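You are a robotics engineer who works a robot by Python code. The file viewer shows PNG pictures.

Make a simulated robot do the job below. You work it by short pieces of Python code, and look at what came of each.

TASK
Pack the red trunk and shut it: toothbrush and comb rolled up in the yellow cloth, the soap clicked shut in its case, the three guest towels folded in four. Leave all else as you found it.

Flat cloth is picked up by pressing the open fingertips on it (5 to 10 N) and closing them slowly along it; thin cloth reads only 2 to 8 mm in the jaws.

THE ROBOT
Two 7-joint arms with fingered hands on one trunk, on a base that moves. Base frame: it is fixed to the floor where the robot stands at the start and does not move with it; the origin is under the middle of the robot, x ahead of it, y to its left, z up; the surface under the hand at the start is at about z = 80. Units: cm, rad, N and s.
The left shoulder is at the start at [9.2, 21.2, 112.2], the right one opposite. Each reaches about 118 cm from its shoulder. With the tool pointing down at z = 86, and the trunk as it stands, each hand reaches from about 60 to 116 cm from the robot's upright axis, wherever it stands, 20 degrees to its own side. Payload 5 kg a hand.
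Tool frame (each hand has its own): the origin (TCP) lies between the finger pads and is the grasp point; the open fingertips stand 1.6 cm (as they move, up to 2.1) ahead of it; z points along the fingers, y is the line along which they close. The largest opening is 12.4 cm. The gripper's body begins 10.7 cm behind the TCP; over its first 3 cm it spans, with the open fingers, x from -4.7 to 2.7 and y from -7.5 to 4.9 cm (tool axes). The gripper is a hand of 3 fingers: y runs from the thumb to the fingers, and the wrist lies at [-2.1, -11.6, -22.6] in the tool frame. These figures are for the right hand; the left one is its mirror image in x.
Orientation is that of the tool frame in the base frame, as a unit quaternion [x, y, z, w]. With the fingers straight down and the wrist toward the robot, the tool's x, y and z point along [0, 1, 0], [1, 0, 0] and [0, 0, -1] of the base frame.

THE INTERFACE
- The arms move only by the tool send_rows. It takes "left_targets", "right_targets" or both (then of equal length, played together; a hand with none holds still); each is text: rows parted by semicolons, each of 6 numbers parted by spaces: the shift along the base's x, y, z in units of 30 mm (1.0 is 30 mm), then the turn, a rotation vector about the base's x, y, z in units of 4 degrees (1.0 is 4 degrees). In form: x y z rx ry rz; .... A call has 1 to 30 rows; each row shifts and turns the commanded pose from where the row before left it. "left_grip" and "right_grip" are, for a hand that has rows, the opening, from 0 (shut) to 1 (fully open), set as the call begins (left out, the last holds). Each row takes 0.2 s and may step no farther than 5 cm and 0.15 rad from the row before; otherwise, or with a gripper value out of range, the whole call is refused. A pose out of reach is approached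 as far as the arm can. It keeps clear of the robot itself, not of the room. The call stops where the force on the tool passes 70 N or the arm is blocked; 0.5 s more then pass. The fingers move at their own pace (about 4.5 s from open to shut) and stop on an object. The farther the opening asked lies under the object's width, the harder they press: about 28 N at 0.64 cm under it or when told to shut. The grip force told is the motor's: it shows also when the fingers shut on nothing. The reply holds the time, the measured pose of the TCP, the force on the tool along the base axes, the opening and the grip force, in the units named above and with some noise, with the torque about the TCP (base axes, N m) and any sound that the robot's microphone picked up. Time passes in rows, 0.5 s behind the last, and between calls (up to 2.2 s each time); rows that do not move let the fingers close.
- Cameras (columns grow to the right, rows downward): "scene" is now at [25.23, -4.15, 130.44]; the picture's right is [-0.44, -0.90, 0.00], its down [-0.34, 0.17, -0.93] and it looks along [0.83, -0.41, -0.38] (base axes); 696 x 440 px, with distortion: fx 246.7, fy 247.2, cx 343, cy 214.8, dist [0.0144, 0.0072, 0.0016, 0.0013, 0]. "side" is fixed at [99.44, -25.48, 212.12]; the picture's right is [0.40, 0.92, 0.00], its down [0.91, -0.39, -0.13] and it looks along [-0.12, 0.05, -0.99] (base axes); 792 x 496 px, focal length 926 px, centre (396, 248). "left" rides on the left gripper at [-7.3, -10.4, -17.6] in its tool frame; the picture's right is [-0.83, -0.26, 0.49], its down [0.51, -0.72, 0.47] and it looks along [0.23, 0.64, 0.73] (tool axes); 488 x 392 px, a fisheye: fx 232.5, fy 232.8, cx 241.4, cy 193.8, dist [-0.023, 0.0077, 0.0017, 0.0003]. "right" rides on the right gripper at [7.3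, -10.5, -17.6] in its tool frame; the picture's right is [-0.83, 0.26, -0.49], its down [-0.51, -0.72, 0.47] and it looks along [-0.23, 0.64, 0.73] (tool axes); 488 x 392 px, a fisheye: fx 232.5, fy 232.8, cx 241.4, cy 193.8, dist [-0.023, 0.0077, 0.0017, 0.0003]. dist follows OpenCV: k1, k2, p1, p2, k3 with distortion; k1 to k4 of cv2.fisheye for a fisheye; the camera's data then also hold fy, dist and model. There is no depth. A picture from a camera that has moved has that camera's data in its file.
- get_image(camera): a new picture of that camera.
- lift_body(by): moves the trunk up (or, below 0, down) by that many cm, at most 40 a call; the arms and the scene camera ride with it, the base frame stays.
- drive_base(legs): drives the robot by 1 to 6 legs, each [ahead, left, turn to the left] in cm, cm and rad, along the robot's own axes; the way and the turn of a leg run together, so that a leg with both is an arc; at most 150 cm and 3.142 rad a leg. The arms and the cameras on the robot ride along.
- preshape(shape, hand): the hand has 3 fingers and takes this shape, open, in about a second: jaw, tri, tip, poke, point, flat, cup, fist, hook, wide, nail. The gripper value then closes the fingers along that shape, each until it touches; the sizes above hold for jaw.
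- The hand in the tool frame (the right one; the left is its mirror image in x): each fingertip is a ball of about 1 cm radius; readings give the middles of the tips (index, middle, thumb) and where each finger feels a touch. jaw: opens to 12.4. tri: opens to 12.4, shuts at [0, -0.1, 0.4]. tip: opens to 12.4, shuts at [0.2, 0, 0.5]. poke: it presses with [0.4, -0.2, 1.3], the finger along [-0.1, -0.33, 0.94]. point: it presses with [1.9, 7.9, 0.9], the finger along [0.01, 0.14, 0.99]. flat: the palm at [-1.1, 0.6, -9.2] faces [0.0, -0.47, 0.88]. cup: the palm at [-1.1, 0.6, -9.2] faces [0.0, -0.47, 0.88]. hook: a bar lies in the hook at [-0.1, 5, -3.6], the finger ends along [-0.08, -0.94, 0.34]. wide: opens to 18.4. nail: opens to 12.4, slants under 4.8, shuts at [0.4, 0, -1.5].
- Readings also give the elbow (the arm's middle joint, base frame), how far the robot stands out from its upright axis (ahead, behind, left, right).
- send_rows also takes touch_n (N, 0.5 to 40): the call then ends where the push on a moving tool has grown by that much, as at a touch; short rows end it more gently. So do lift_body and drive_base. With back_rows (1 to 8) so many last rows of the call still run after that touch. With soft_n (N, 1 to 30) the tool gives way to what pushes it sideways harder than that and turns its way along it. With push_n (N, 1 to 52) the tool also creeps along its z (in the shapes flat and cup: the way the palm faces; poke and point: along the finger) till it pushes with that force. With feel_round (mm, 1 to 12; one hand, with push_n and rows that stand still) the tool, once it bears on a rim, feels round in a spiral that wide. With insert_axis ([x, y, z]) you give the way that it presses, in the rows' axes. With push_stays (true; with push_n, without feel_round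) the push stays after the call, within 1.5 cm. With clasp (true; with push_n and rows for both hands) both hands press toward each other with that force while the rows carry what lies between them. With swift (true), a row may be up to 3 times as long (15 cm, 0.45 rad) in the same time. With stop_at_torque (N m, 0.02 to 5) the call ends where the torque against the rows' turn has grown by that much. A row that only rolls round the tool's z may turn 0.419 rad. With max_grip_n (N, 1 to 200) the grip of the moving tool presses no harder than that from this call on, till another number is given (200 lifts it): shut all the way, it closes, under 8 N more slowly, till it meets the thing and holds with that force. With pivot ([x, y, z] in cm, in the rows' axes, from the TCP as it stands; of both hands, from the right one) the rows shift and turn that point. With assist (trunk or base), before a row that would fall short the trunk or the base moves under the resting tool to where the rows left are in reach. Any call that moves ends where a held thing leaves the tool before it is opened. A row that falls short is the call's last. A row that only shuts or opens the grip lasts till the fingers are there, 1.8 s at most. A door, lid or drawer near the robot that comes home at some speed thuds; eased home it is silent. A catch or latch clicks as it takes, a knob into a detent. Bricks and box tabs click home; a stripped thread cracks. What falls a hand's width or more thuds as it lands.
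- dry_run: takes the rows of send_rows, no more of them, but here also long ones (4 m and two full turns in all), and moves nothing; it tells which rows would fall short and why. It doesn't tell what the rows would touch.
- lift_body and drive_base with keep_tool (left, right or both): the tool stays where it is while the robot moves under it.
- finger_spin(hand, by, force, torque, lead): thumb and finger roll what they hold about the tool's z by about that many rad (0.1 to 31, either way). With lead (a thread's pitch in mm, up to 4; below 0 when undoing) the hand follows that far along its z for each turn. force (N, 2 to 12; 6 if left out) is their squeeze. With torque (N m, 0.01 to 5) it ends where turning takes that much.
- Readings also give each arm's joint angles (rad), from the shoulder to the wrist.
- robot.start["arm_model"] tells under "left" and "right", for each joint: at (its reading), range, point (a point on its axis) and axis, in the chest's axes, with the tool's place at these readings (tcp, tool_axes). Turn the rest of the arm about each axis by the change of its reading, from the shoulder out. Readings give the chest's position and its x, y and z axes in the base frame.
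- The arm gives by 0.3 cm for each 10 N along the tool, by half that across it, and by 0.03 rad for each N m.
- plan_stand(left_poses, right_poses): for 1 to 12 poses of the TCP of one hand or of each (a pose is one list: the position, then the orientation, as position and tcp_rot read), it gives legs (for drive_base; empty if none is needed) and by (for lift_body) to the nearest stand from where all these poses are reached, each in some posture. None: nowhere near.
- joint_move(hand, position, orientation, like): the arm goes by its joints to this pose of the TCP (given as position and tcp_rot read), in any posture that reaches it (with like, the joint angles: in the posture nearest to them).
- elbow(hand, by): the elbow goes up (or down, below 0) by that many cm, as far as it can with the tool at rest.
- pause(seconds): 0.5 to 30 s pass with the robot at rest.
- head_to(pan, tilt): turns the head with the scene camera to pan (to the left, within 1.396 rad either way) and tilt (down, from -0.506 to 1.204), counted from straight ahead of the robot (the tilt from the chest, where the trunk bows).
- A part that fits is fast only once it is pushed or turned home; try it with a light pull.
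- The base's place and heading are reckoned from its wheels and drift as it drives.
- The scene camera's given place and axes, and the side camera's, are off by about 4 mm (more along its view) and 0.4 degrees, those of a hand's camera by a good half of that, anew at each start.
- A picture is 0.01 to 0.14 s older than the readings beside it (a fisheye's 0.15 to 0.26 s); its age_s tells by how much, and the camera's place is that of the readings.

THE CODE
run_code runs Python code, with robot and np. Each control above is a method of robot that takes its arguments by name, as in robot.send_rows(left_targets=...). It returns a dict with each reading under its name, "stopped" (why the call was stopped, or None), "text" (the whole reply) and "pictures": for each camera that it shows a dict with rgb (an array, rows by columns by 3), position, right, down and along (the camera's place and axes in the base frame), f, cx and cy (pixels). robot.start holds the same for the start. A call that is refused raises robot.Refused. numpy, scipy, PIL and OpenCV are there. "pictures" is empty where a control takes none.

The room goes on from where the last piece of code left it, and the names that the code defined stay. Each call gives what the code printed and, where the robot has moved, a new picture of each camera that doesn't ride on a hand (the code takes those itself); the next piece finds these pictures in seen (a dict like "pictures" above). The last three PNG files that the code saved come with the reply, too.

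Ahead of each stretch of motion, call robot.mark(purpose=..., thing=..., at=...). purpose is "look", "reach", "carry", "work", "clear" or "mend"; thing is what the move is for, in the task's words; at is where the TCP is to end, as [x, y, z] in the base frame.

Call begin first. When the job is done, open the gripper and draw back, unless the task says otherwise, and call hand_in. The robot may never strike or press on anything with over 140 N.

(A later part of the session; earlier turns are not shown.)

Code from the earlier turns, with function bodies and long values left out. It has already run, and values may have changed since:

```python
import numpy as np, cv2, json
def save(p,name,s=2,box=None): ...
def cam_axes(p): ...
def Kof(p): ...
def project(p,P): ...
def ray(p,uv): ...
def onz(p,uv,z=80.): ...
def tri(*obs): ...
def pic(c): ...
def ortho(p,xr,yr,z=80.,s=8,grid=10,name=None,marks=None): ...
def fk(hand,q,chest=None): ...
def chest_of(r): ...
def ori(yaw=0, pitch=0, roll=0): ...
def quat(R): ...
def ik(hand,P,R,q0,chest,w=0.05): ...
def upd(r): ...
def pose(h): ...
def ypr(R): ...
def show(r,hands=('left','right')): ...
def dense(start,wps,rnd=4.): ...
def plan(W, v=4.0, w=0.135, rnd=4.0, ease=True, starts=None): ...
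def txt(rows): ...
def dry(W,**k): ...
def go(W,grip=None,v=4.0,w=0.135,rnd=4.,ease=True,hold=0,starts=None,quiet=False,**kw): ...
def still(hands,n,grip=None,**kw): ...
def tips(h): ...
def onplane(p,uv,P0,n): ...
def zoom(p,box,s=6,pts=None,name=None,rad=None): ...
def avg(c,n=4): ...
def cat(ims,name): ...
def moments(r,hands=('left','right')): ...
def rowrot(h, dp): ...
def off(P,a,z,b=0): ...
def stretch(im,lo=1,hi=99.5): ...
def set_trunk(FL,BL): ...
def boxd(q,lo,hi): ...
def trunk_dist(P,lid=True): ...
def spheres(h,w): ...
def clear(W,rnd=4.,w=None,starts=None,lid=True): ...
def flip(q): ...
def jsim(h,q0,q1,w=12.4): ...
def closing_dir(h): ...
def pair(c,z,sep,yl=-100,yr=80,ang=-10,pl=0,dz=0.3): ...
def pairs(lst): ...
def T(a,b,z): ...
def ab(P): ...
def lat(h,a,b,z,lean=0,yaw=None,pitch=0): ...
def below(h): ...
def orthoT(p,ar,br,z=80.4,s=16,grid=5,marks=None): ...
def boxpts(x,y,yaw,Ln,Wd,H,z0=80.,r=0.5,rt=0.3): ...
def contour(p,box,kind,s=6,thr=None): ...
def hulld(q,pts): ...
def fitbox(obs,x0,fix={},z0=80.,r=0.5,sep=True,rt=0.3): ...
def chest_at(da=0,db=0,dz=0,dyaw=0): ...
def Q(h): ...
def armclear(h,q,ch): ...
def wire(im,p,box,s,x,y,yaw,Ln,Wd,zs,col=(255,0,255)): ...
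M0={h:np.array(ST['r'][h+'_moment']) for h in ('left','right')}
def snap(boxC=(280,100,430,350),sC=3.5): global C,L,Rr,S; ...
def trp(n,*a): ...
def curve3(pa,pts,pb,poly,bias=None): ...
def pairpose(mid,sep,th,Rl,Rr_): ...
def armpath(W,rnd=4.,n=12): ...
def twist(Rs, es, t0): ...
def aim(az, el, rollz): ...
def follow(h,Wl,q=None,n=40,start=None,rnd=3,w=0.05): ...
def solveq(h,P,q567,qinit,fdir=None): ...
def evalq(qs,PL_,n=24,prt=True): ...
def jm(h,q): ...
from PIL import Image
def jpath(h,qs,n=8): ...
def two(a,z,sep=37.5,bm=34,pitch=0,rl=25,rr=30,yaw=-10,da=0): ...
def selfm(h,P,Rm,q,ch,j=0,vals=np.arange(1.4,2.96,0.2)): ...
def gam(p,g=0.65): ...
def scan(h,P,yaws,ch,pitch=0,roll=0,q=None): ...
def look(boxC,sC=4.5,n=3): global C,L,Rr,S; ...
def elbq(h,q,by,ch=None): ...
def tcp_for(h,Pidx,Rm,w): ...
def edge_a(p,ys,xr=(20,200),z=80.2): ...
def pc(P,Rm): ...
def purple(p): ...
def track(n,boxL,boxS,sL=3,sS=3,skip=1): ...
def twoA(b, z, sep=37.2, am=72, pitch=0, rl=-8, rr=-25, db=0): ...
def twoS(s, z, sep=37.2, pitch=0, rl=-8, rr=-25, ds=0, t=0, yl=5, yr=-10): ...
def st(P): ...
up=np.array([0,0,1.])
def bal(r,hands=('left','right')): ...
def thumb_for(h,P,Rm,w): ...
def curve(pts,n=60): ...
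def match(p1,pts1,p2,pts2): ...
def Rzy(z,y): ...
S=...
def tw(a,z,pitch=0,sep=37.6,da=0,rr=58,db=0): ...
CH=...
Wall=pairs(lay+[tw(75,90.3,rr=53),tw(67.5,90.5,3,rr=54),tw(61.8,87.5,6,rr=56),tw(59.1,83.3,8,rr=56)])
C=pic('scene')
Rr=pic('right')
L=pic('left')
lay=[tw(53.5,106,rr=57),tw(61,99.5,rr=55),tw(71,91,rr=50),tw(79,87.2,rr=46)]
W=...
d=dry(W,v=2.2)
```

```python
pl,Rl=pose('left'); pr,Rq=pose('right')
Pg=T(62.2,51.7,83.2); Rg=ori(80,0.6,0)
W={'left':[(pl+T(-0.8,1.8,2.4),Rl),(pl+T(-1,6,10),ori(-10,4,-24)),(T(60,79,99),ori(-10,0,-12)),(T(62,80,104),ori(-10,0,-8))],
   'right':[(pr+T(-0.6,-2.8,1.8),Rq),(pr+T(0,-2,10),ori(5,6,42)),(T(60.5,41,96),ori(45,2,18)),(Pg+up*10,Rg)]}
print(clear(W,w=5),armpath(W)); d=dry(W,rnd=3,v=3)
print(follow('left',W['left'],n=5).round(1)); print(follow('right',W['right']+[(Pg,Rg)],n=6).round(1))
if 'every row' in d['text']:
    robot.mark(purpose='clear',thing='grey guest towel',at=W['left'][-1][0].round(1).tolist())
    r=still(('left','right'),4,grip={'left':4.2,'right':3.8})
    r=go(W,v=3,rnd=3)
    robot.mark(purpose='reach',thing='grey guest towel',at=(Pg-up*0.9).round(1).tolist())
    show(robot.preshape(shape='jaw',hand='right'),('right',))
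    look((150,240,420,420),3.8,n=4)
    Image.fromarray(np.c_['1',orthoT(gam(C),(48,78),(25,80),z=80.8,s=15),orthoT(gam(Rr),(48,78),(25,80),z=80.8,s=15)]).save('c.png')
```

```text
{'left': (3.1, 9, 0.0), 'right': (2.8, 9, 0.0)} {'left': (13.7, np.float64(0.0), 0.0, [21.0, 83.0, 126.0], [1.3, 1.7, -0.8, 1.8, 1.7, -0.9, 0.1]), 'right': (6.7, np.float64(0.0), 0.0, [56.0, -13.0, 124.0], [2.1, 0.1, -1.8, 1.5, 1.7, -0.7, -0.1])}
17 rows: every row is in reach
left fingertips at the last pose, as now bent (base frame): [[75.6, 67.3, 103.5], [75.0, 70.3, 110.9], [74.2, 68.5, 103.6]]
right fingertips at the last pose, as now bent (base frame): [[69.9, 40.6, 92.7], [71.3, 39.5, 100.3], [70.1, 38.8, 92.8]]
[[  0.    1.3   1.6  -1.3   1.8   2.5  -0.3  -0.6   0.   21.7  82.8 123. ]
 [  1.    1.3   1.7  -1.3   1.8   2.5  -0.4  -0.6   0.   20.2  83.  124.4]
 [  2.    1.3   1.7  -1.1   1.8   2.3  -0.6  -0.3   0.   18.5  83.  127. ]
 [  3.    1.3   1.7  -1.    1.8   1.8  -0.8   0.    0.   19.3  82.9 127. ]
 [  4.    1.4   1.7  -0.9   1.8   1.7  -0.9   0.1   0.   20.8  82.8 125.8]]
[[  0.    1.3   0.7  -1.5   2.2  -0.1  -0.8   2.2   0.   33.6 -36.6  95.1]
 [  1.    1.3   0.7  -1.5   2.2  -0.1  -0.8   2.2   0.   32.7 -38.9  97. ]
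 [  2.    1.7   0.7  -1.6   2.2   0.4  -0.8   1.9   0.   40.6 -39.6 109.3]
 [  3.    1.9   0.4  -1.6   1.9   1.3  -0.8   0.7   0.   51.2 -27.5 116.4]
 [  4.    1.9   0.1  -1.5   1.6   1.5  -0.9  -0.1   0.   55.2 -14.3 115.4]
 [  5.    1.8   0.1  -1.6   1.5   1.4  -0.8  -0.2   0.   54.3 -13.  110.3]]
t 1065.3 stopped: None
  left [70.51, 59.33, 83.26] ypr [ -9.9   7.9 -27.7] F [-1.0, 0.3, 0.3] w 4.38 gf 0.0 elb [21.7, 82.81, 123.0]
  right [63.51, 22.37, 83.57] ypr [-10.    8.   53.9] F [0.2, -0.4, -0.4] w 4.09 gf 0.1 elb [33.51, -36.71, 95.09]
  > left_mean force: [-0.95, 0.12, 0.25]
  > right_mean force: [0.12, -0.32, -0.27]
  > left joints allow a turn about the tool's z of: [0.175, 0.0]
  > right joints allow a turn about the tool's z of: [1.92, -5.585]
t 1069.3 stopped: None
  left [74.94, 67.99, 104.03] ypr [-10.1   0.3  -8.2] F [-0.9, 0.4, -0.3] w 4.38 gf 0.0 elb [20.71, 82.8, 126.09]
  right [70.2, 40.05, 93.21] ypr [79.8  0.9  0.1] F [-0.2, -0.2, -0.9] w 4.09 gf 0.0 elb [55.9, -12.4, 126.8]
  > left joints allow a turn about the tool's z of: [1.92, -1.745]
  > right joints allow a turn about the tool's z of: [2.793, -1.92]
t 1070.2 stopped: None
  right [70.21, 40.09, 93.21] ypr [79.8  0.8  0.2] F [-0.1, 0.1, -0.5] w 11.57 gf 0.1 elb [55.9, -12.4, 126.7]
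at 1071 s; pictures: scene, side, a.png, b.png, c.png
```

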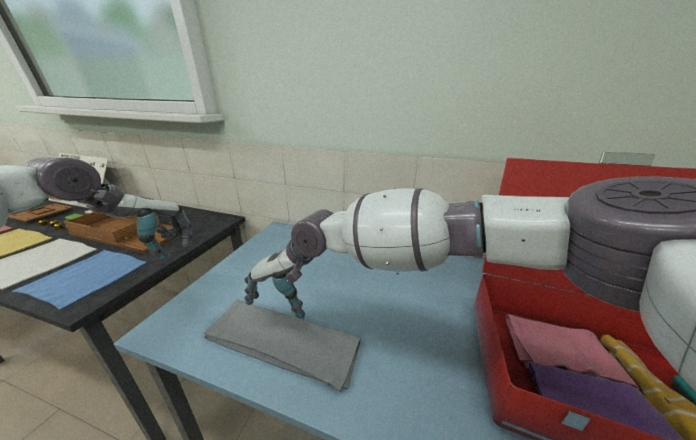

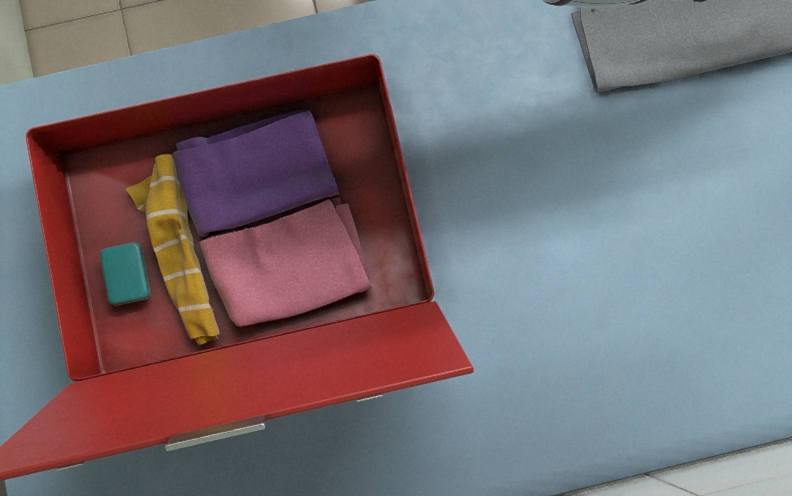

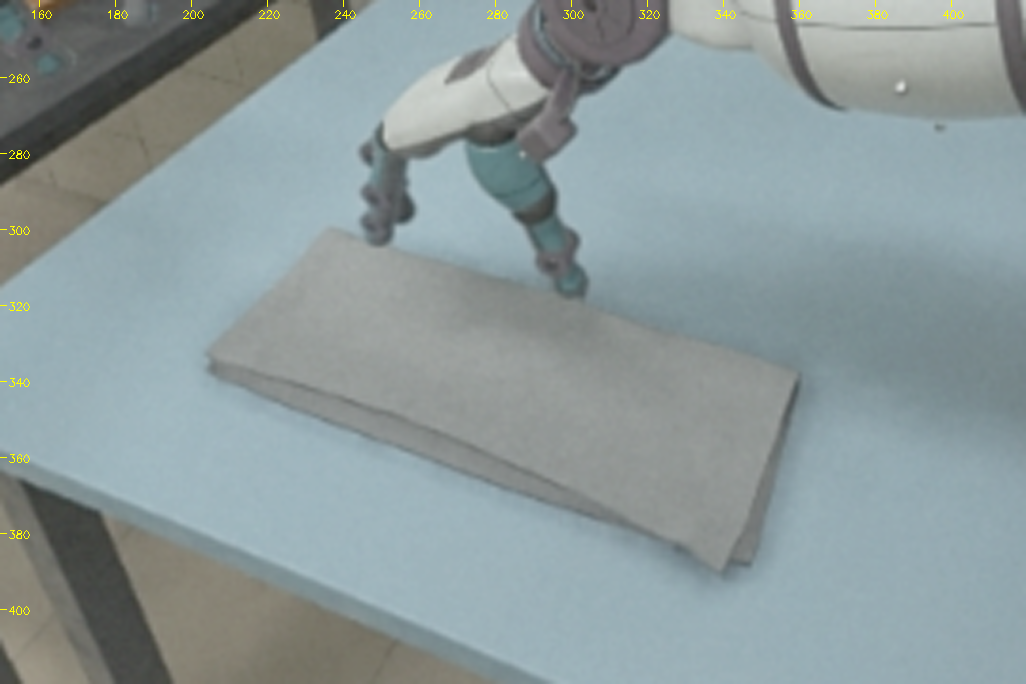

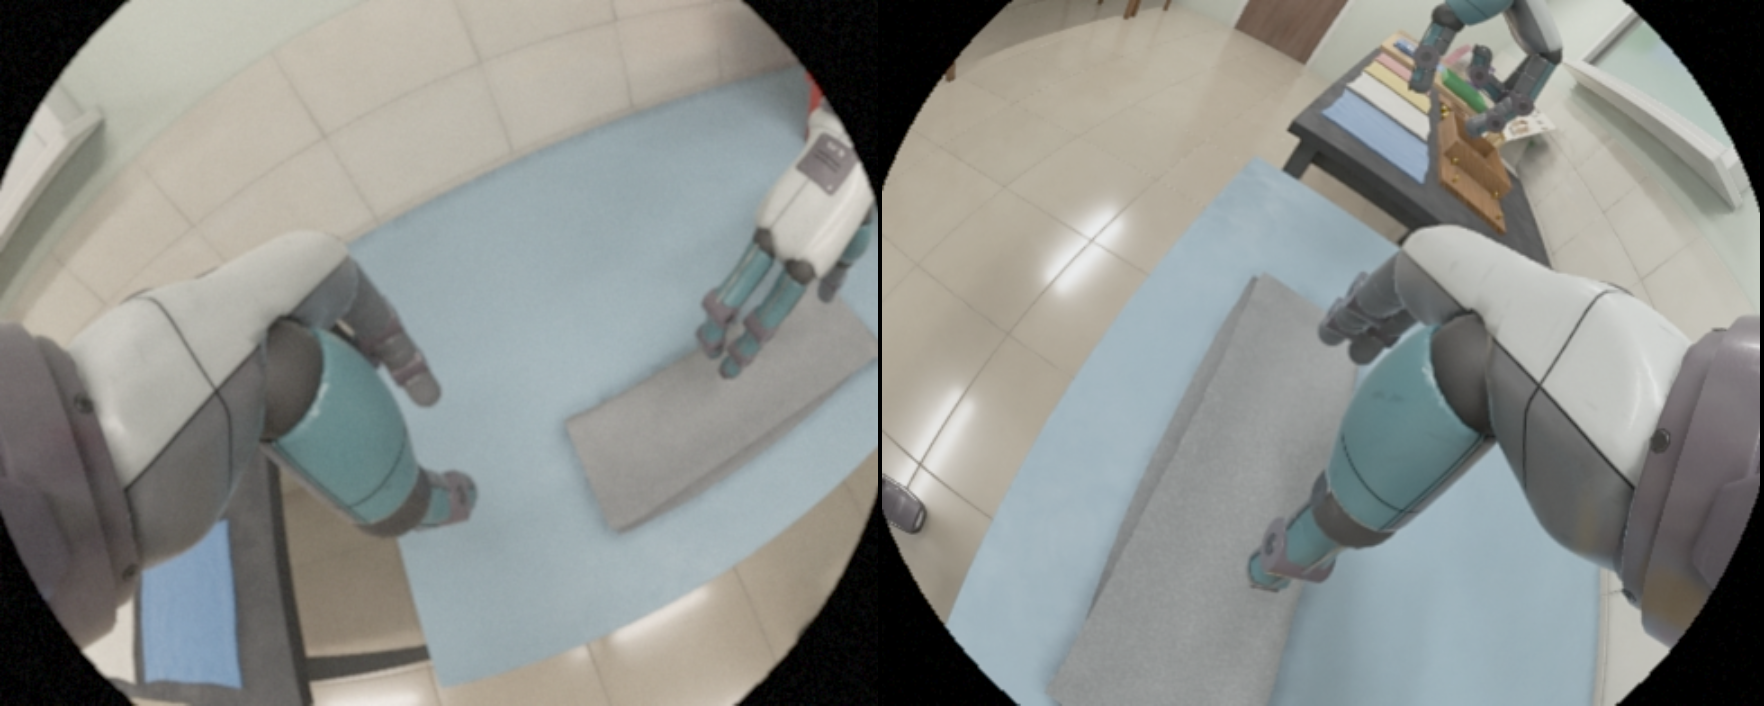

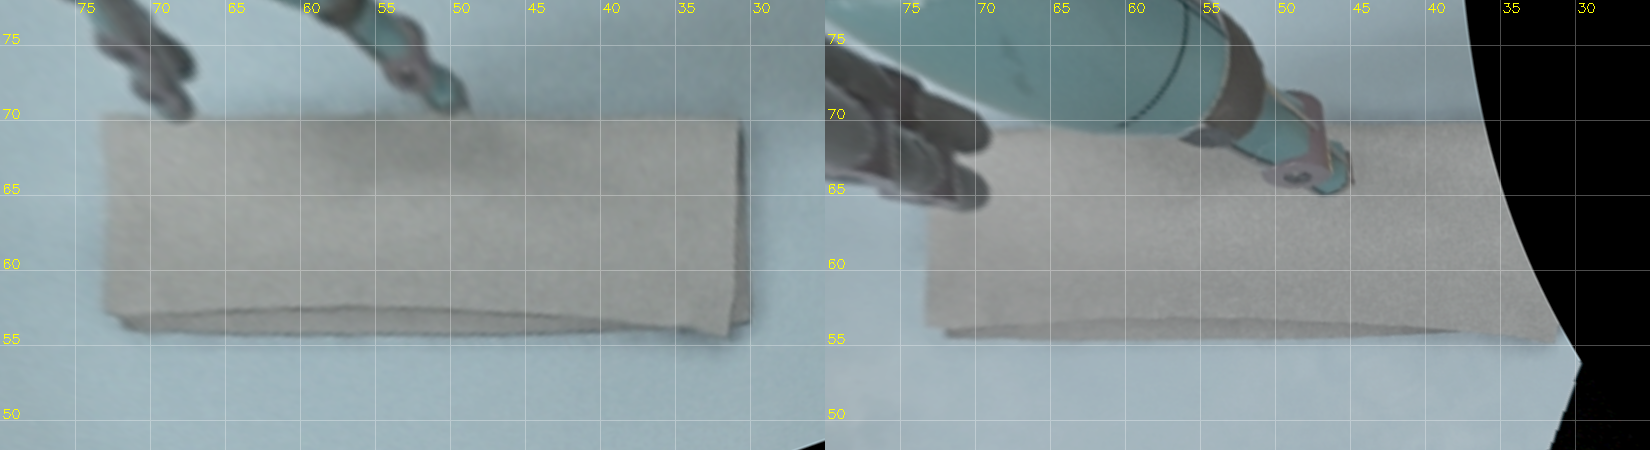

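```python
Pg=T(61.8,51.8,83.2)
r=go({'right':[(Pg,Rg)]},grip={'right':8.0},v=1.6,hold=2,max_grip_n=7.8)
M0['right']=np.array(r['right_moment']); F0={'right':np.array(r['right_wrist_force'])}
r=still(('right',),10,push_n=10)
bal(r,('right',)); print([ (ab(t),t[2].round(2)) for t in tips('right')]); print([l for l in r['text'].split('\n') if 'fingertips' in l or 'touch' in l])
```

```text
t 1075.3 stopped: None
  right [69.84, 40.27, 83.25] ypr [80.4  0.3  0. ] F [0.1, 0.3, -0.4] w 7.89 gf 0.1 elb [56.19, -10.71, 121.39]
  > left_mean force: [-0.99, 0.07, 0.26]
  > right_mean force: [0.22, 0.19, -0.72]
  > right joints allow a turn about the tool's z of: [0.0, -1.745]
t 1077.6 stopped: None
  right [69.82, 40.25, 82.15] ypr [80.1  0.8 -0.3] F [-0.9, 0.0, 9.7] w 7.83 gf 0.1 elb [56.19, -10.8, 120.5]
  > left_mean force: [-0.73, 0.05, 0.4]
  > right_mean force: [-0.21, 0.09, 6.82]
  > right joints allow a turn about the tool's z of: [0.0, -1.745]
  load at tool y: {'right': 1.1}
[(array([60.8, 56.8]), np.float64(81.72)), (array([63.4, 56.8]), np.float64(81.76)), (array([61.8, 46.6]), np.float64(81.83))]
['left_fingertips: [[-0.07, 3.0, 0.54], [1.34, -0.45, -5.68], [0.01, -3.16, 0.3]]', 'right_fingertips: [[0.96, 4.99, 0.5], [-1.67, 5.05, 0.47], [-0.02, -5.18, 0.25]]']
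at 1078 s; pictures: scene, side
```

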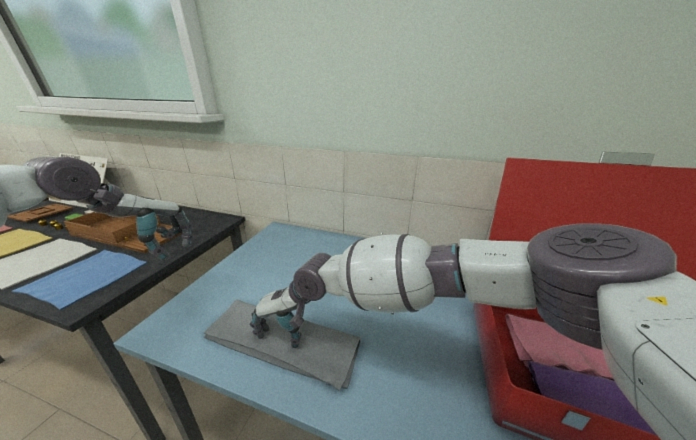

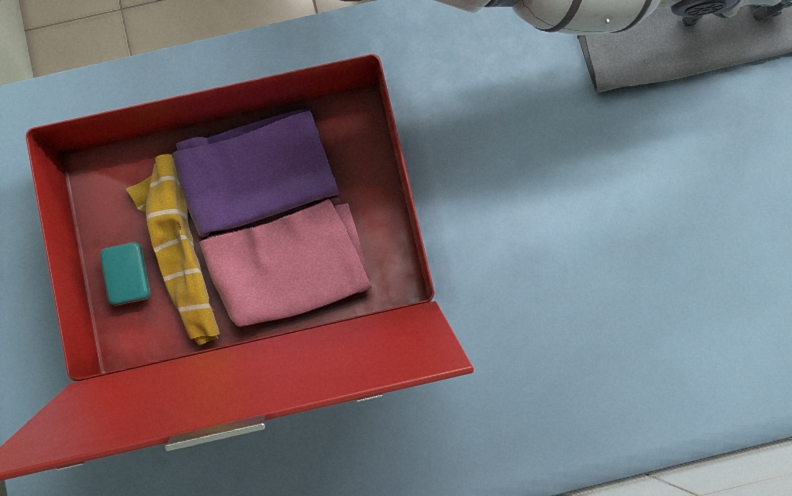

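```python
robot.mark(purpose='work',thing='grey guest towel',at=[float(x) for x in pose('right')[0]])
r=still(('right',),22,grip={'right':0},push_n=10,max_grip_n=7.8); bal(r,('right',))
r=still(('right',),5,grip={'right':0},push_n=8,max_grip_n=20)
look((190,260,380,400),5.2,n=3)
```

```text
t 1086.2 stopped: None
  right [69.87, 40.32, 82.3] ypr [80.2  0.7 -0.3] F [-0.1, 1.2, 10.4] w 0.0 gf 8.0 elb [56.2, -10.7, 120.4]
  > left_mean force: [-0.6, 0.01, 0.38]
  > right_mean force: [0.45, 0.74, 10.11]
  > right joints allow a turn about the tool's z of: [0.0, -1.745]
  load at tool y: {'right': -0.5}
t 1087.4 stopped: None
  right [69.85, 40.29, 82.31] ypr [80.2  0.7 -0.3] F [-0.2, 1.2, 7.2] w 0.0 gf 20.2 elb [56.2, -10.81, 120.41]
  > left_mean force: [-0.68, -0.11, 0.27]
  > right_mean force: [-0.23, 1.06, 8.39]
  > right joints allow a turn about the tool's z of: [0.0, -1.745]
at 1087 s; pictures: scene, side, a.png, b.png
```

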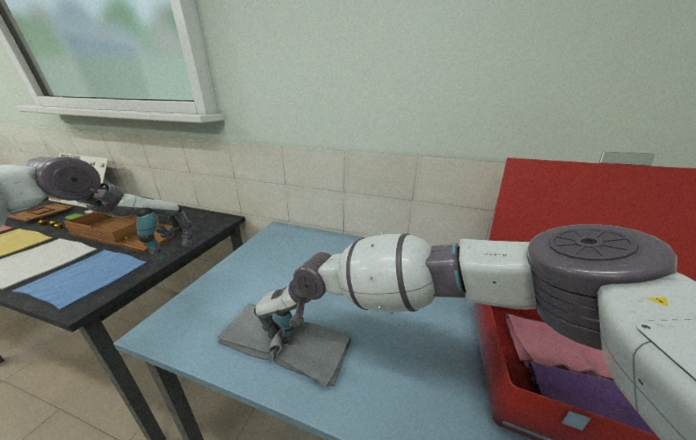

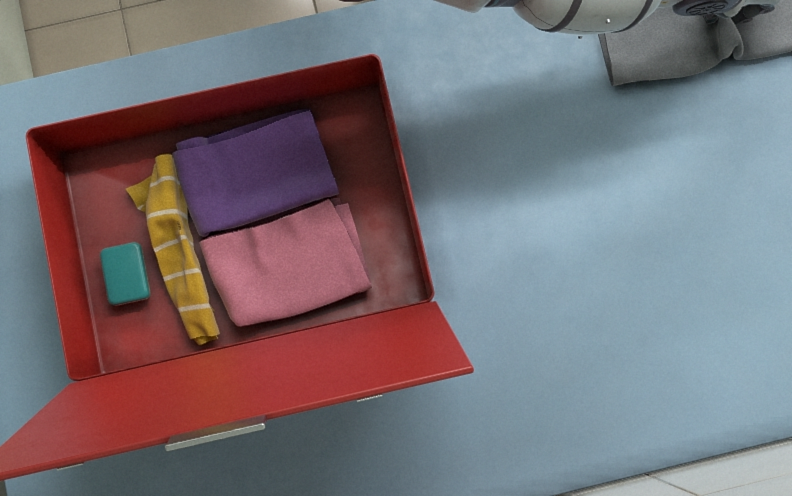

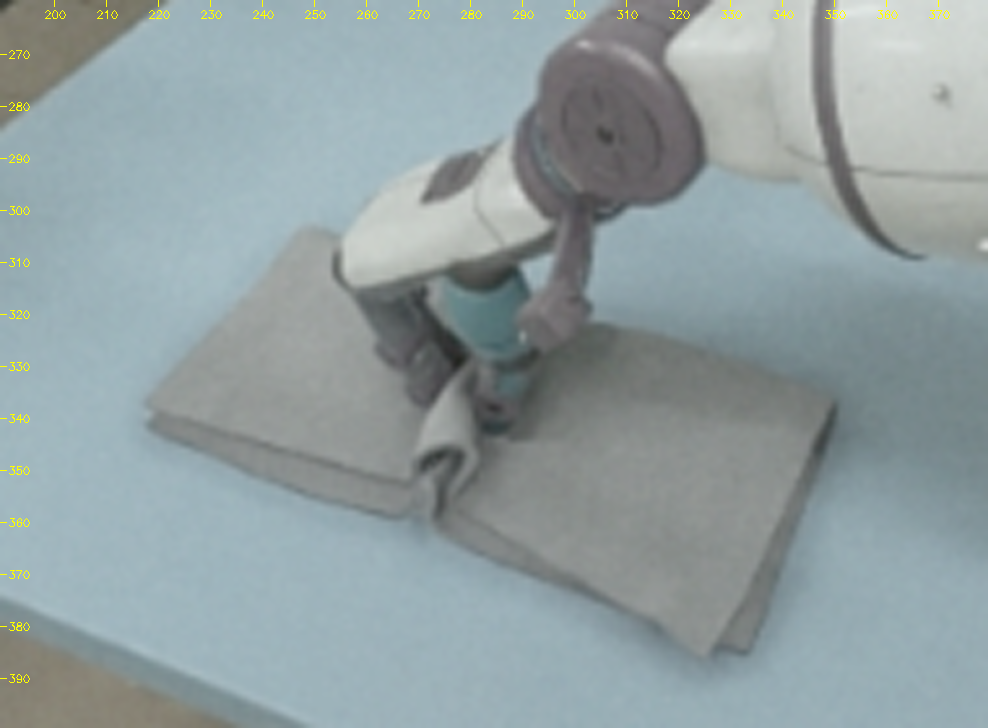

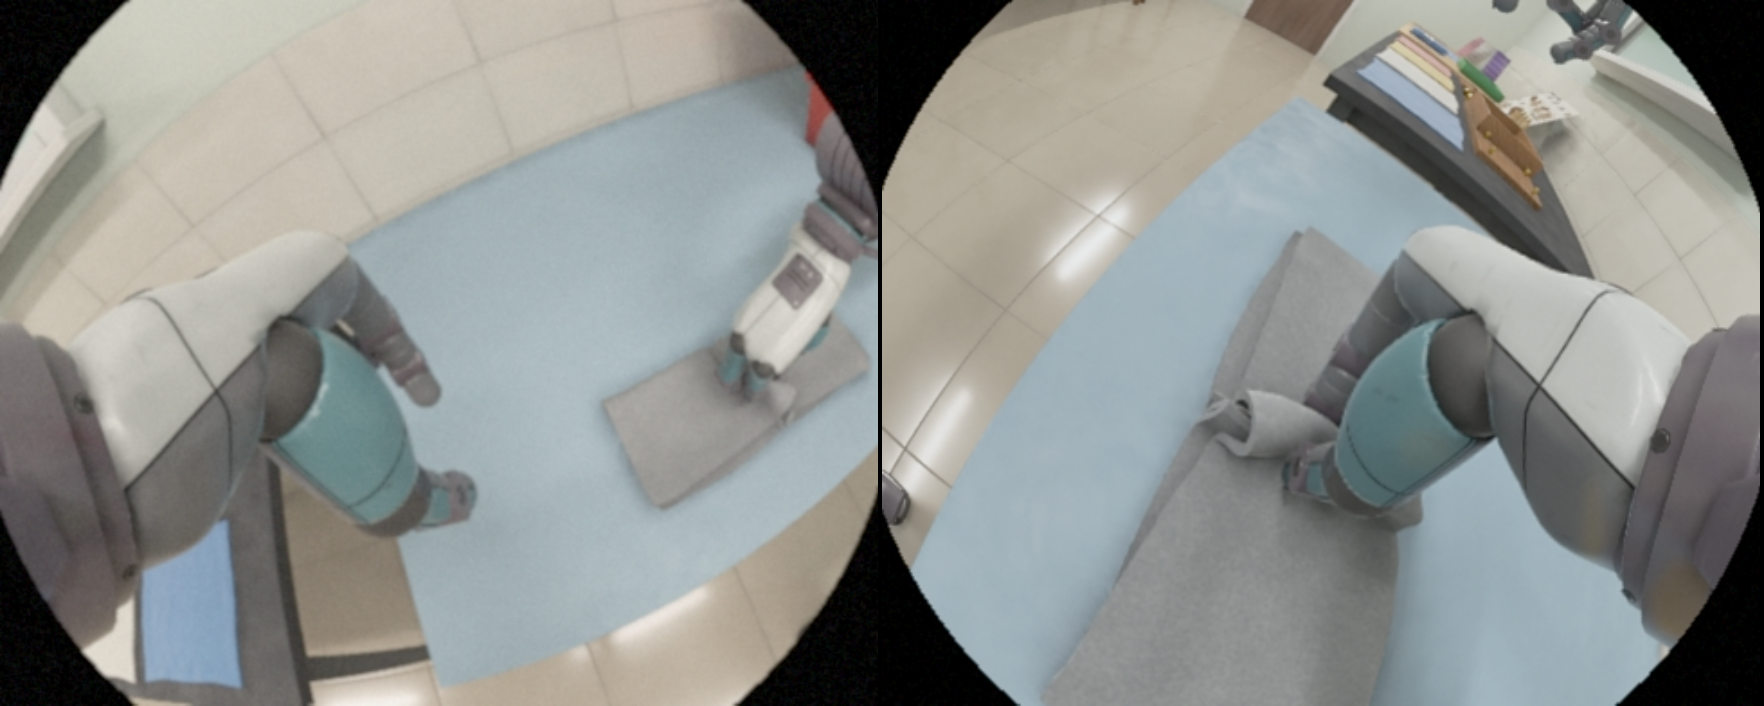

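```python
robot.mark(purpose='carry',thing='grey guest towel',at=T(71,-24,87.3).round(1).tolist())
p,Rm=pose('right')
r=go({'right':[(p+up*15,Rm),(T(63.5,46,105),ori(80,6,0))]},v=1.7,w=0.06,hold=2)
look((220,190,380,380),5,n=3)
zoom(gam(Rr),(130,170,320,360),5,name='c.png')
```

```text
t 1091.3 stopped: None
  right [70.53, 34.19, 104.55] ypr [79.9  5.9 -0.1] F [-0.2, 0.0, -1.5] w 0.0 gf 20.2 elb [53.68, -20.59, 130.61]
  > left_mean force: [-0.78, 0.2, 0.2]
  > right_mean force: [-0.24, -0.08, -1.37]
  > right joints allow a turn about the tool's z of: [3.316, -2.793]
at 1092 s; pictures: scene, side, a.png, b.png, c.png
```

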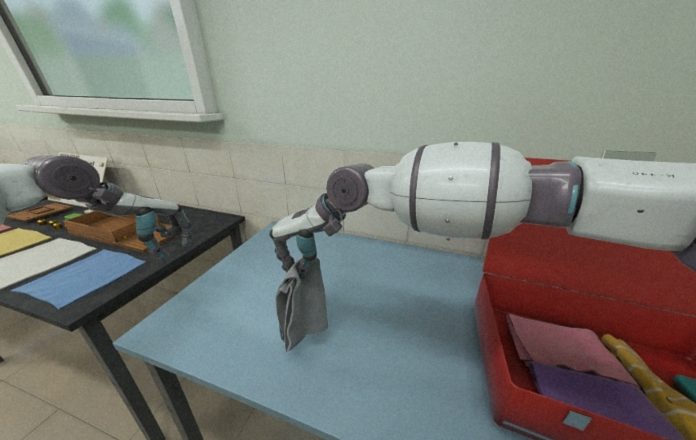

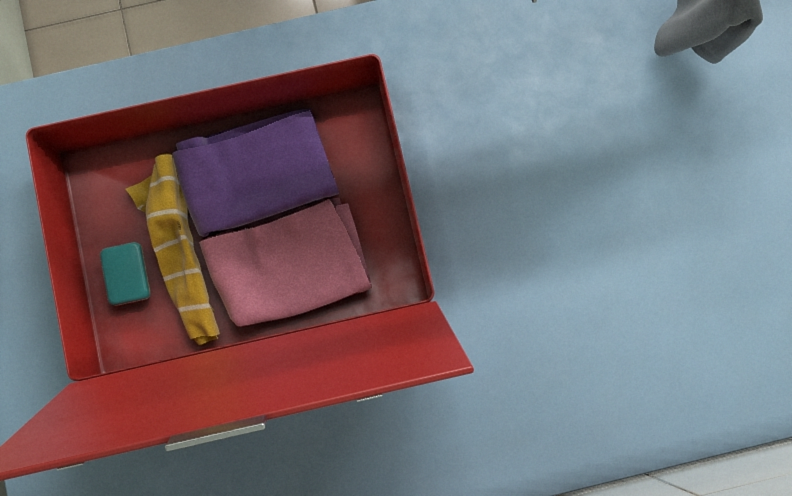

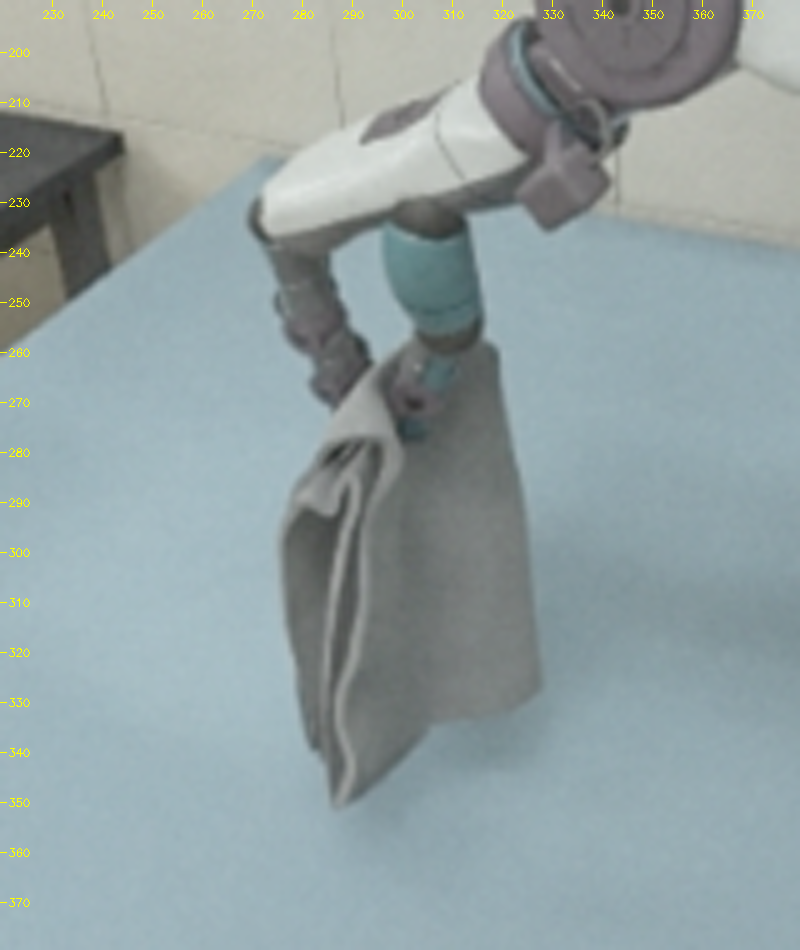

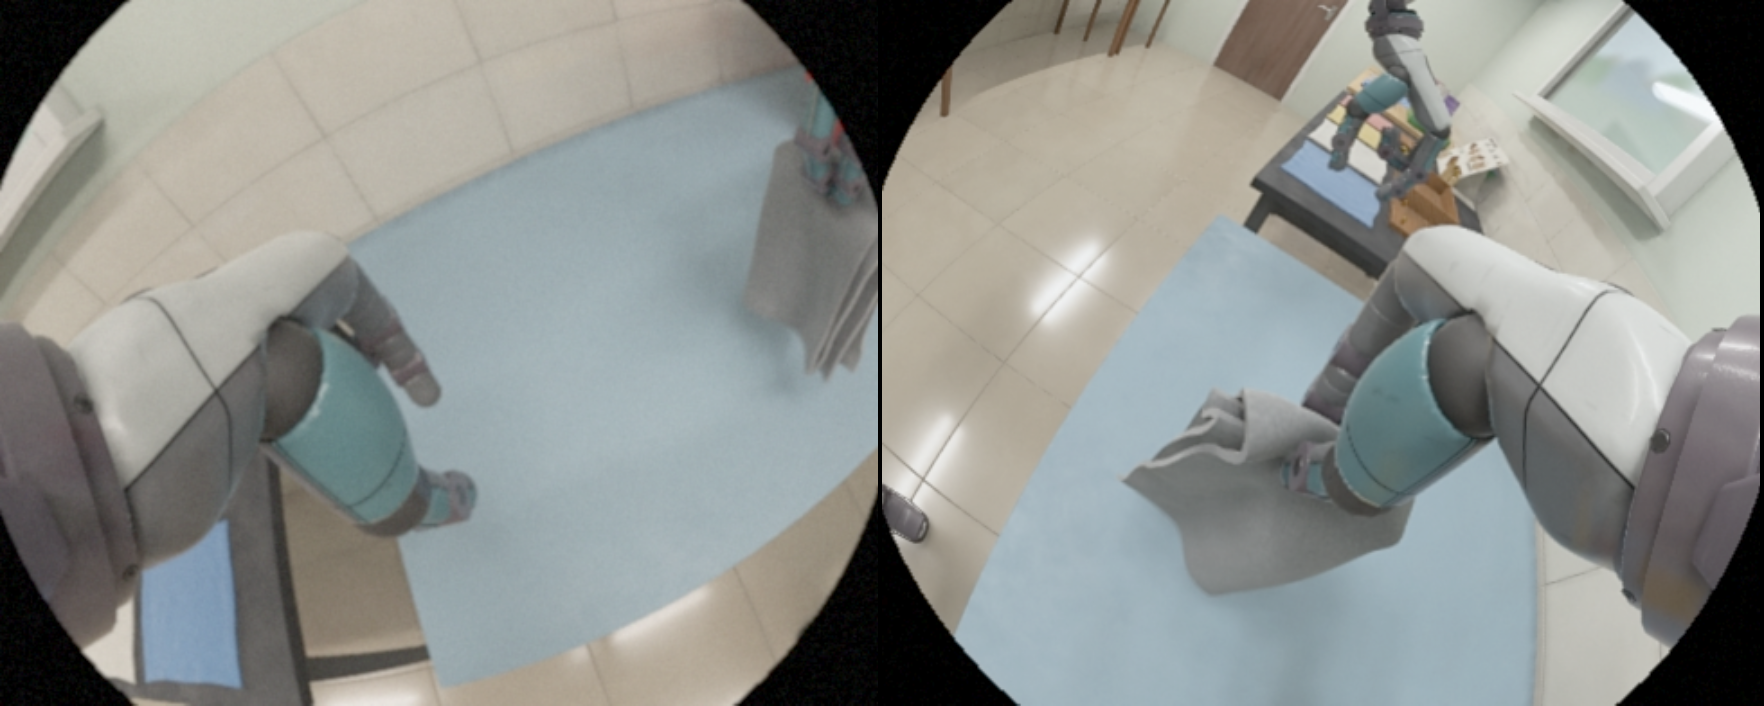

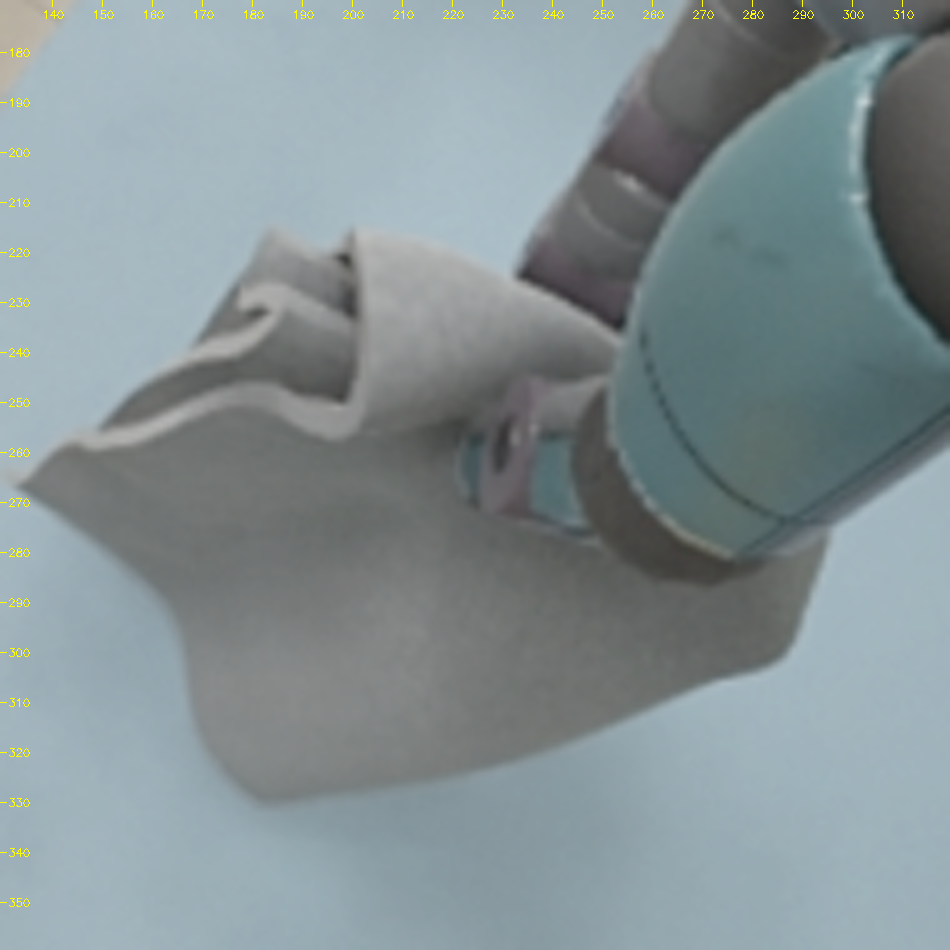

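```python
A=70.7
W={'right':[(T(67,26,113),ori(80,24,0)),(T(70.3,6,116),ori(80,42,0)),(T(A,-10.5,114.5),ori(80,50,0)),(T(A,-10.7,104.6),ori(80,50,0))]}
W2={'right':W['right']+[(T(A,-11.3,101.4),ori(80,50,0)),(T(A,-13.6,99),ori(80,45,0)),(T(A,-17.5,95.7),ori(80,37,0)),(T(A,-22.2,91.5),ori(80,25,0)),(T(A,-26.2,87.3),ori(80,12,0))]}
d=dry(W2); print(clear(W2),armpath(W2)); print(follow('right',W2['right'],n=10).round(1))
if 'every row' in d['text']:
    r=go(W,v=2.4,w=0.09,hold=5)
    look((430,220,696,440),4)
    Image.fromarray(orthoT(S,(55,100),(-40,15),z=83,s=16)).save('c.png')
```

```text
25 rows: every row is in reach
right fingertips at the last pose, as now bent (base frame): [[64.8, -37.5, 86.9], [66.6, -37.8, 86.8], [64.8, -39.9, 86.5]]
{'right': (7.5, 10, 9.0)} {'right': (8.1, np.float64(5.9), 0.0, [21.0, -52.0, 113.0], [1.5, 1.2, -1.1, 1.4, 2.3, -1.3, -1.5])}
[[  0.    2.2   0.2  -1.7   1.7   1.9  -0.7  -0.2   0.   53.7 -20.6 130.6]
 [  1.    2.1   0.7  -1.5   1.9   2.2  -0.7  -0.6   0.   42.2 -40.7 123.9]
 [  2.    1.8   1.   -1.2   1.8   2.6  -0.9  -1.2   0.   29.2 -49.5 116.6]
 [  3.    1.6   1.2  -1.    1.6   2.8  -1.2  -1.4   0.   22.1 -51.8 114. ]
 [  4.    1.4   1.2  -1.    1.5   2.8  -1.2  -1.5   0.   21.4 -51.4 111.1]
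 [  5.    1.4   1.1  -1.    1.5   2.8  -1.3  -1.6   0.   21.3 -51.1 110. ]
 [  6.    1.4   1.2  -1.    1.5   2.8  -1.3  -1.6   0.   21.  -51.3 110.5]
 [  7.    1.4   1.2  -1.    1.4   2.7  -1.3  -1.6   0.   20.7 -51.6 111.3]
 [  8.    1.5   1.2  -1.1   1.4   2.5  -1.3  -1.6   0.   20.5 -51.9 112.3]
 [  9.    1.5   1.2  -1.1   1.4   2.3  -1.3  -1.5   0.   20.5 -52.  113. ]]
t 1099.8 stopped: None
  right [67.77, -22.74, 104.59] ypr [80.  49.8  0.1] F [-0.2, -0.6, -1.2] w 0.0 gf 19.9 elb [21.9, -48.1, 102.9]
  > left_mean force: [-0.87, 0.13, 0.19]
  > right_mean force: [-0.18, -0.75, -1.13]
  > right joints allow a turn about the tool's z of: [4.014, -1.92]
at 1100 s; pictures: scene, side, a.png, b.png, c.png
```

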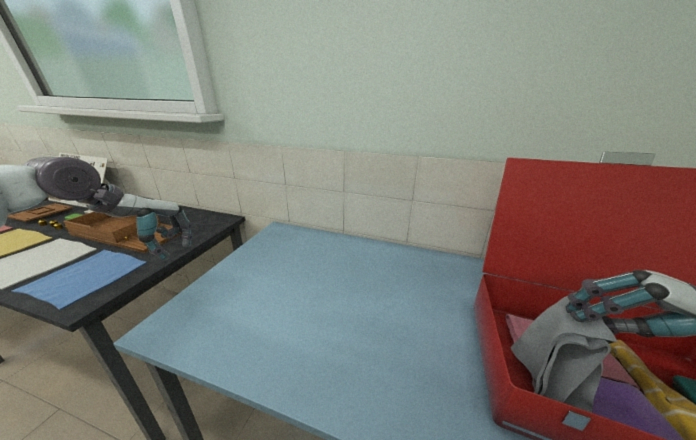

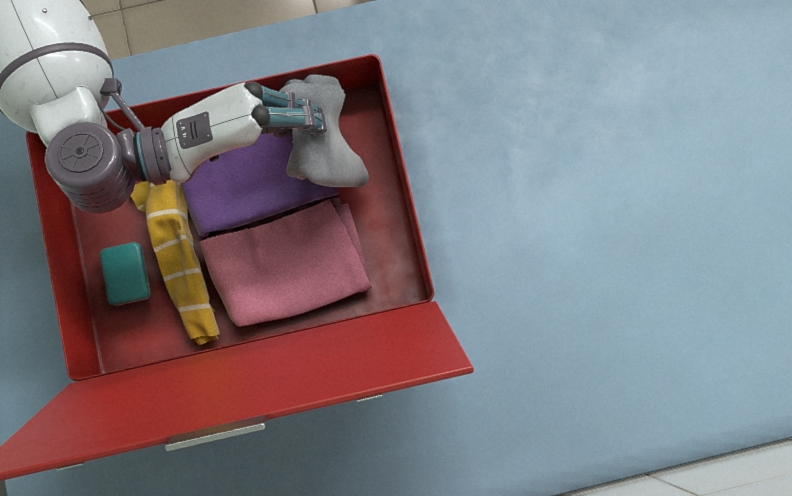

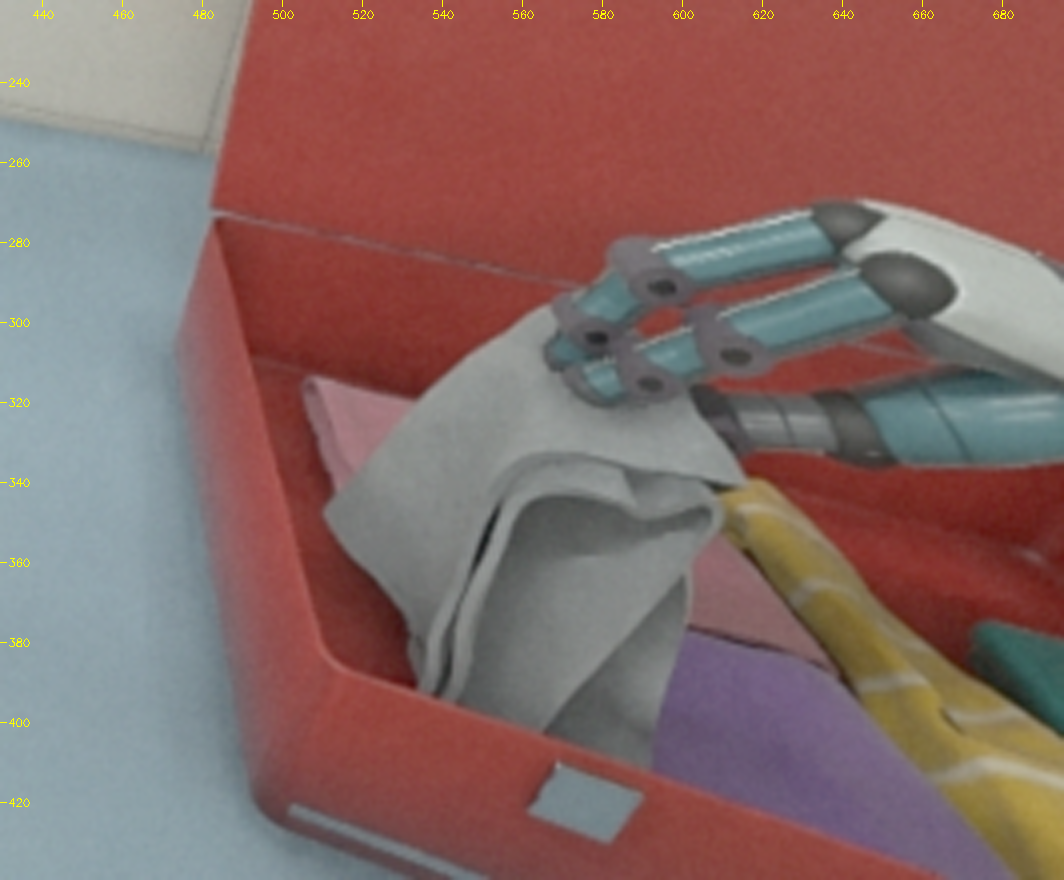

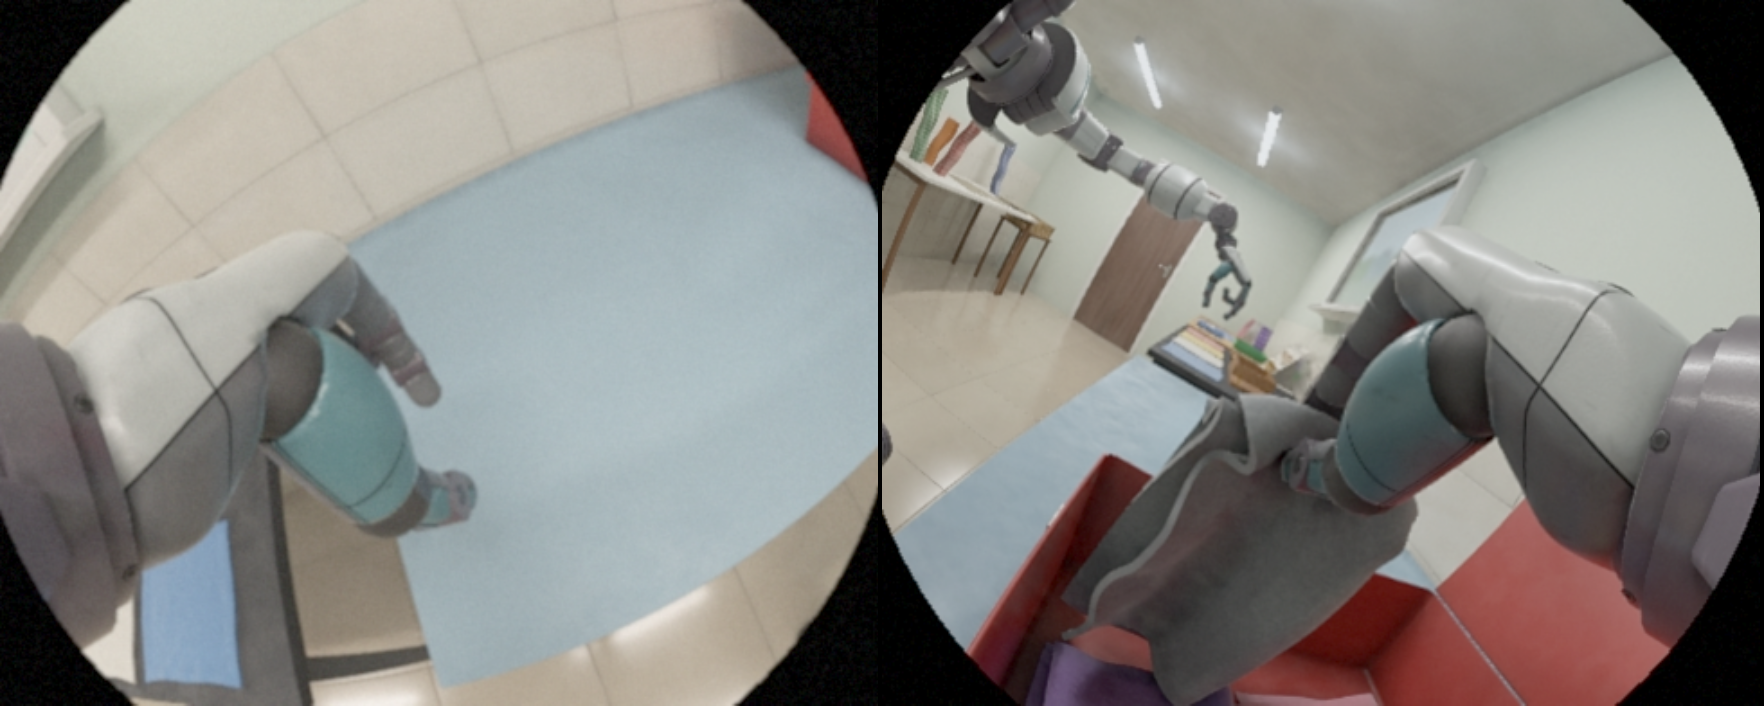

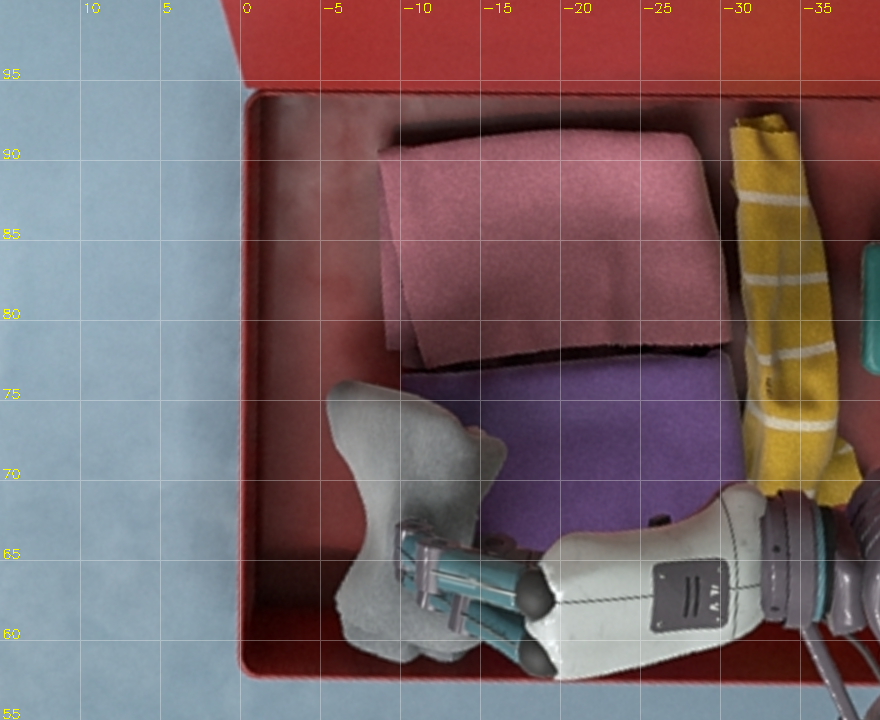

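```python
Rr=avg('right',3); C=avg('scene',3); S=avg('side',3)
cat([zoom(gam(Rr),(80,200,310,392),4.4),zoom(gam(S),(270,60,385,200),6)],'a.png')
trp('outer far',(C,(510.5,348)),(S,(366,183)))
for nm,uv in (('inner near',(100,353)),('inner far',(164,390)),('outer near',(100.5,332)),('inner mid',(148,355))):
    print(nm,[(z,ab(onz(Rr,uv,z).ravel()).tolist()) for z in (84,85,86,87)])
for uv in ((592,410),(602,370),(566,402),(538,390),(543,393)):
    cl=curve([(190,255),(175,262),(162,285),(145,308),(125,325),(113,347),(100,353)],100)
    res=[(tri((C,uv),(Rr,tuple(q))),q) for q in cl]; (X,e),q=min(res,key=lambda r:r[0][1][0]); print(uv,q.round(0),ab(X),X[2].round(1),e.round(2))
```

```text
outer far [76.5 -5.7] 85.1 [0.24 0.24]
inner near [(84, [63.5, -11.3]), (85, [63.5, -12.1]), (86, [63.5, -13.0]), (87, [63.5, -13.8])]
inner far [(84, [71.9, -13.0]), (85, [71.6, -13.8]), (86, [71.2, -14.5]), (87, [70.9, -15.3])]
outer near [(84, [62.5, -7.9]), (85, [62.6, -8.8]), (86, [62.6, -9.8]), (87, [62.6, -10.7])]
inner mid [(84, [69.4, -7.9]), (85, [69.1, -8.9]), (86, [68.9, -9.8]), (87, [68.6, -10.8])]
(592, 410) [110. 348.] [ 64.2 -14.2] 89.1 [0. 0.]
(602, 370) [157. 292.] [ 65.8 -13.5] 97.6 [0.01 0.01]
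(566, 402) [119. 335.] [ 64.7 -11. ] 88.3 [0.01 0.01]
(538, 390) [132. 319.] [65.5 -6.9] 88.1 [0.04 0.04]
(543, 393) [129. 322.] [65.2 -7.7] 88.0 [0.04 0.04]
at 1100 s; pictures: a.png
```

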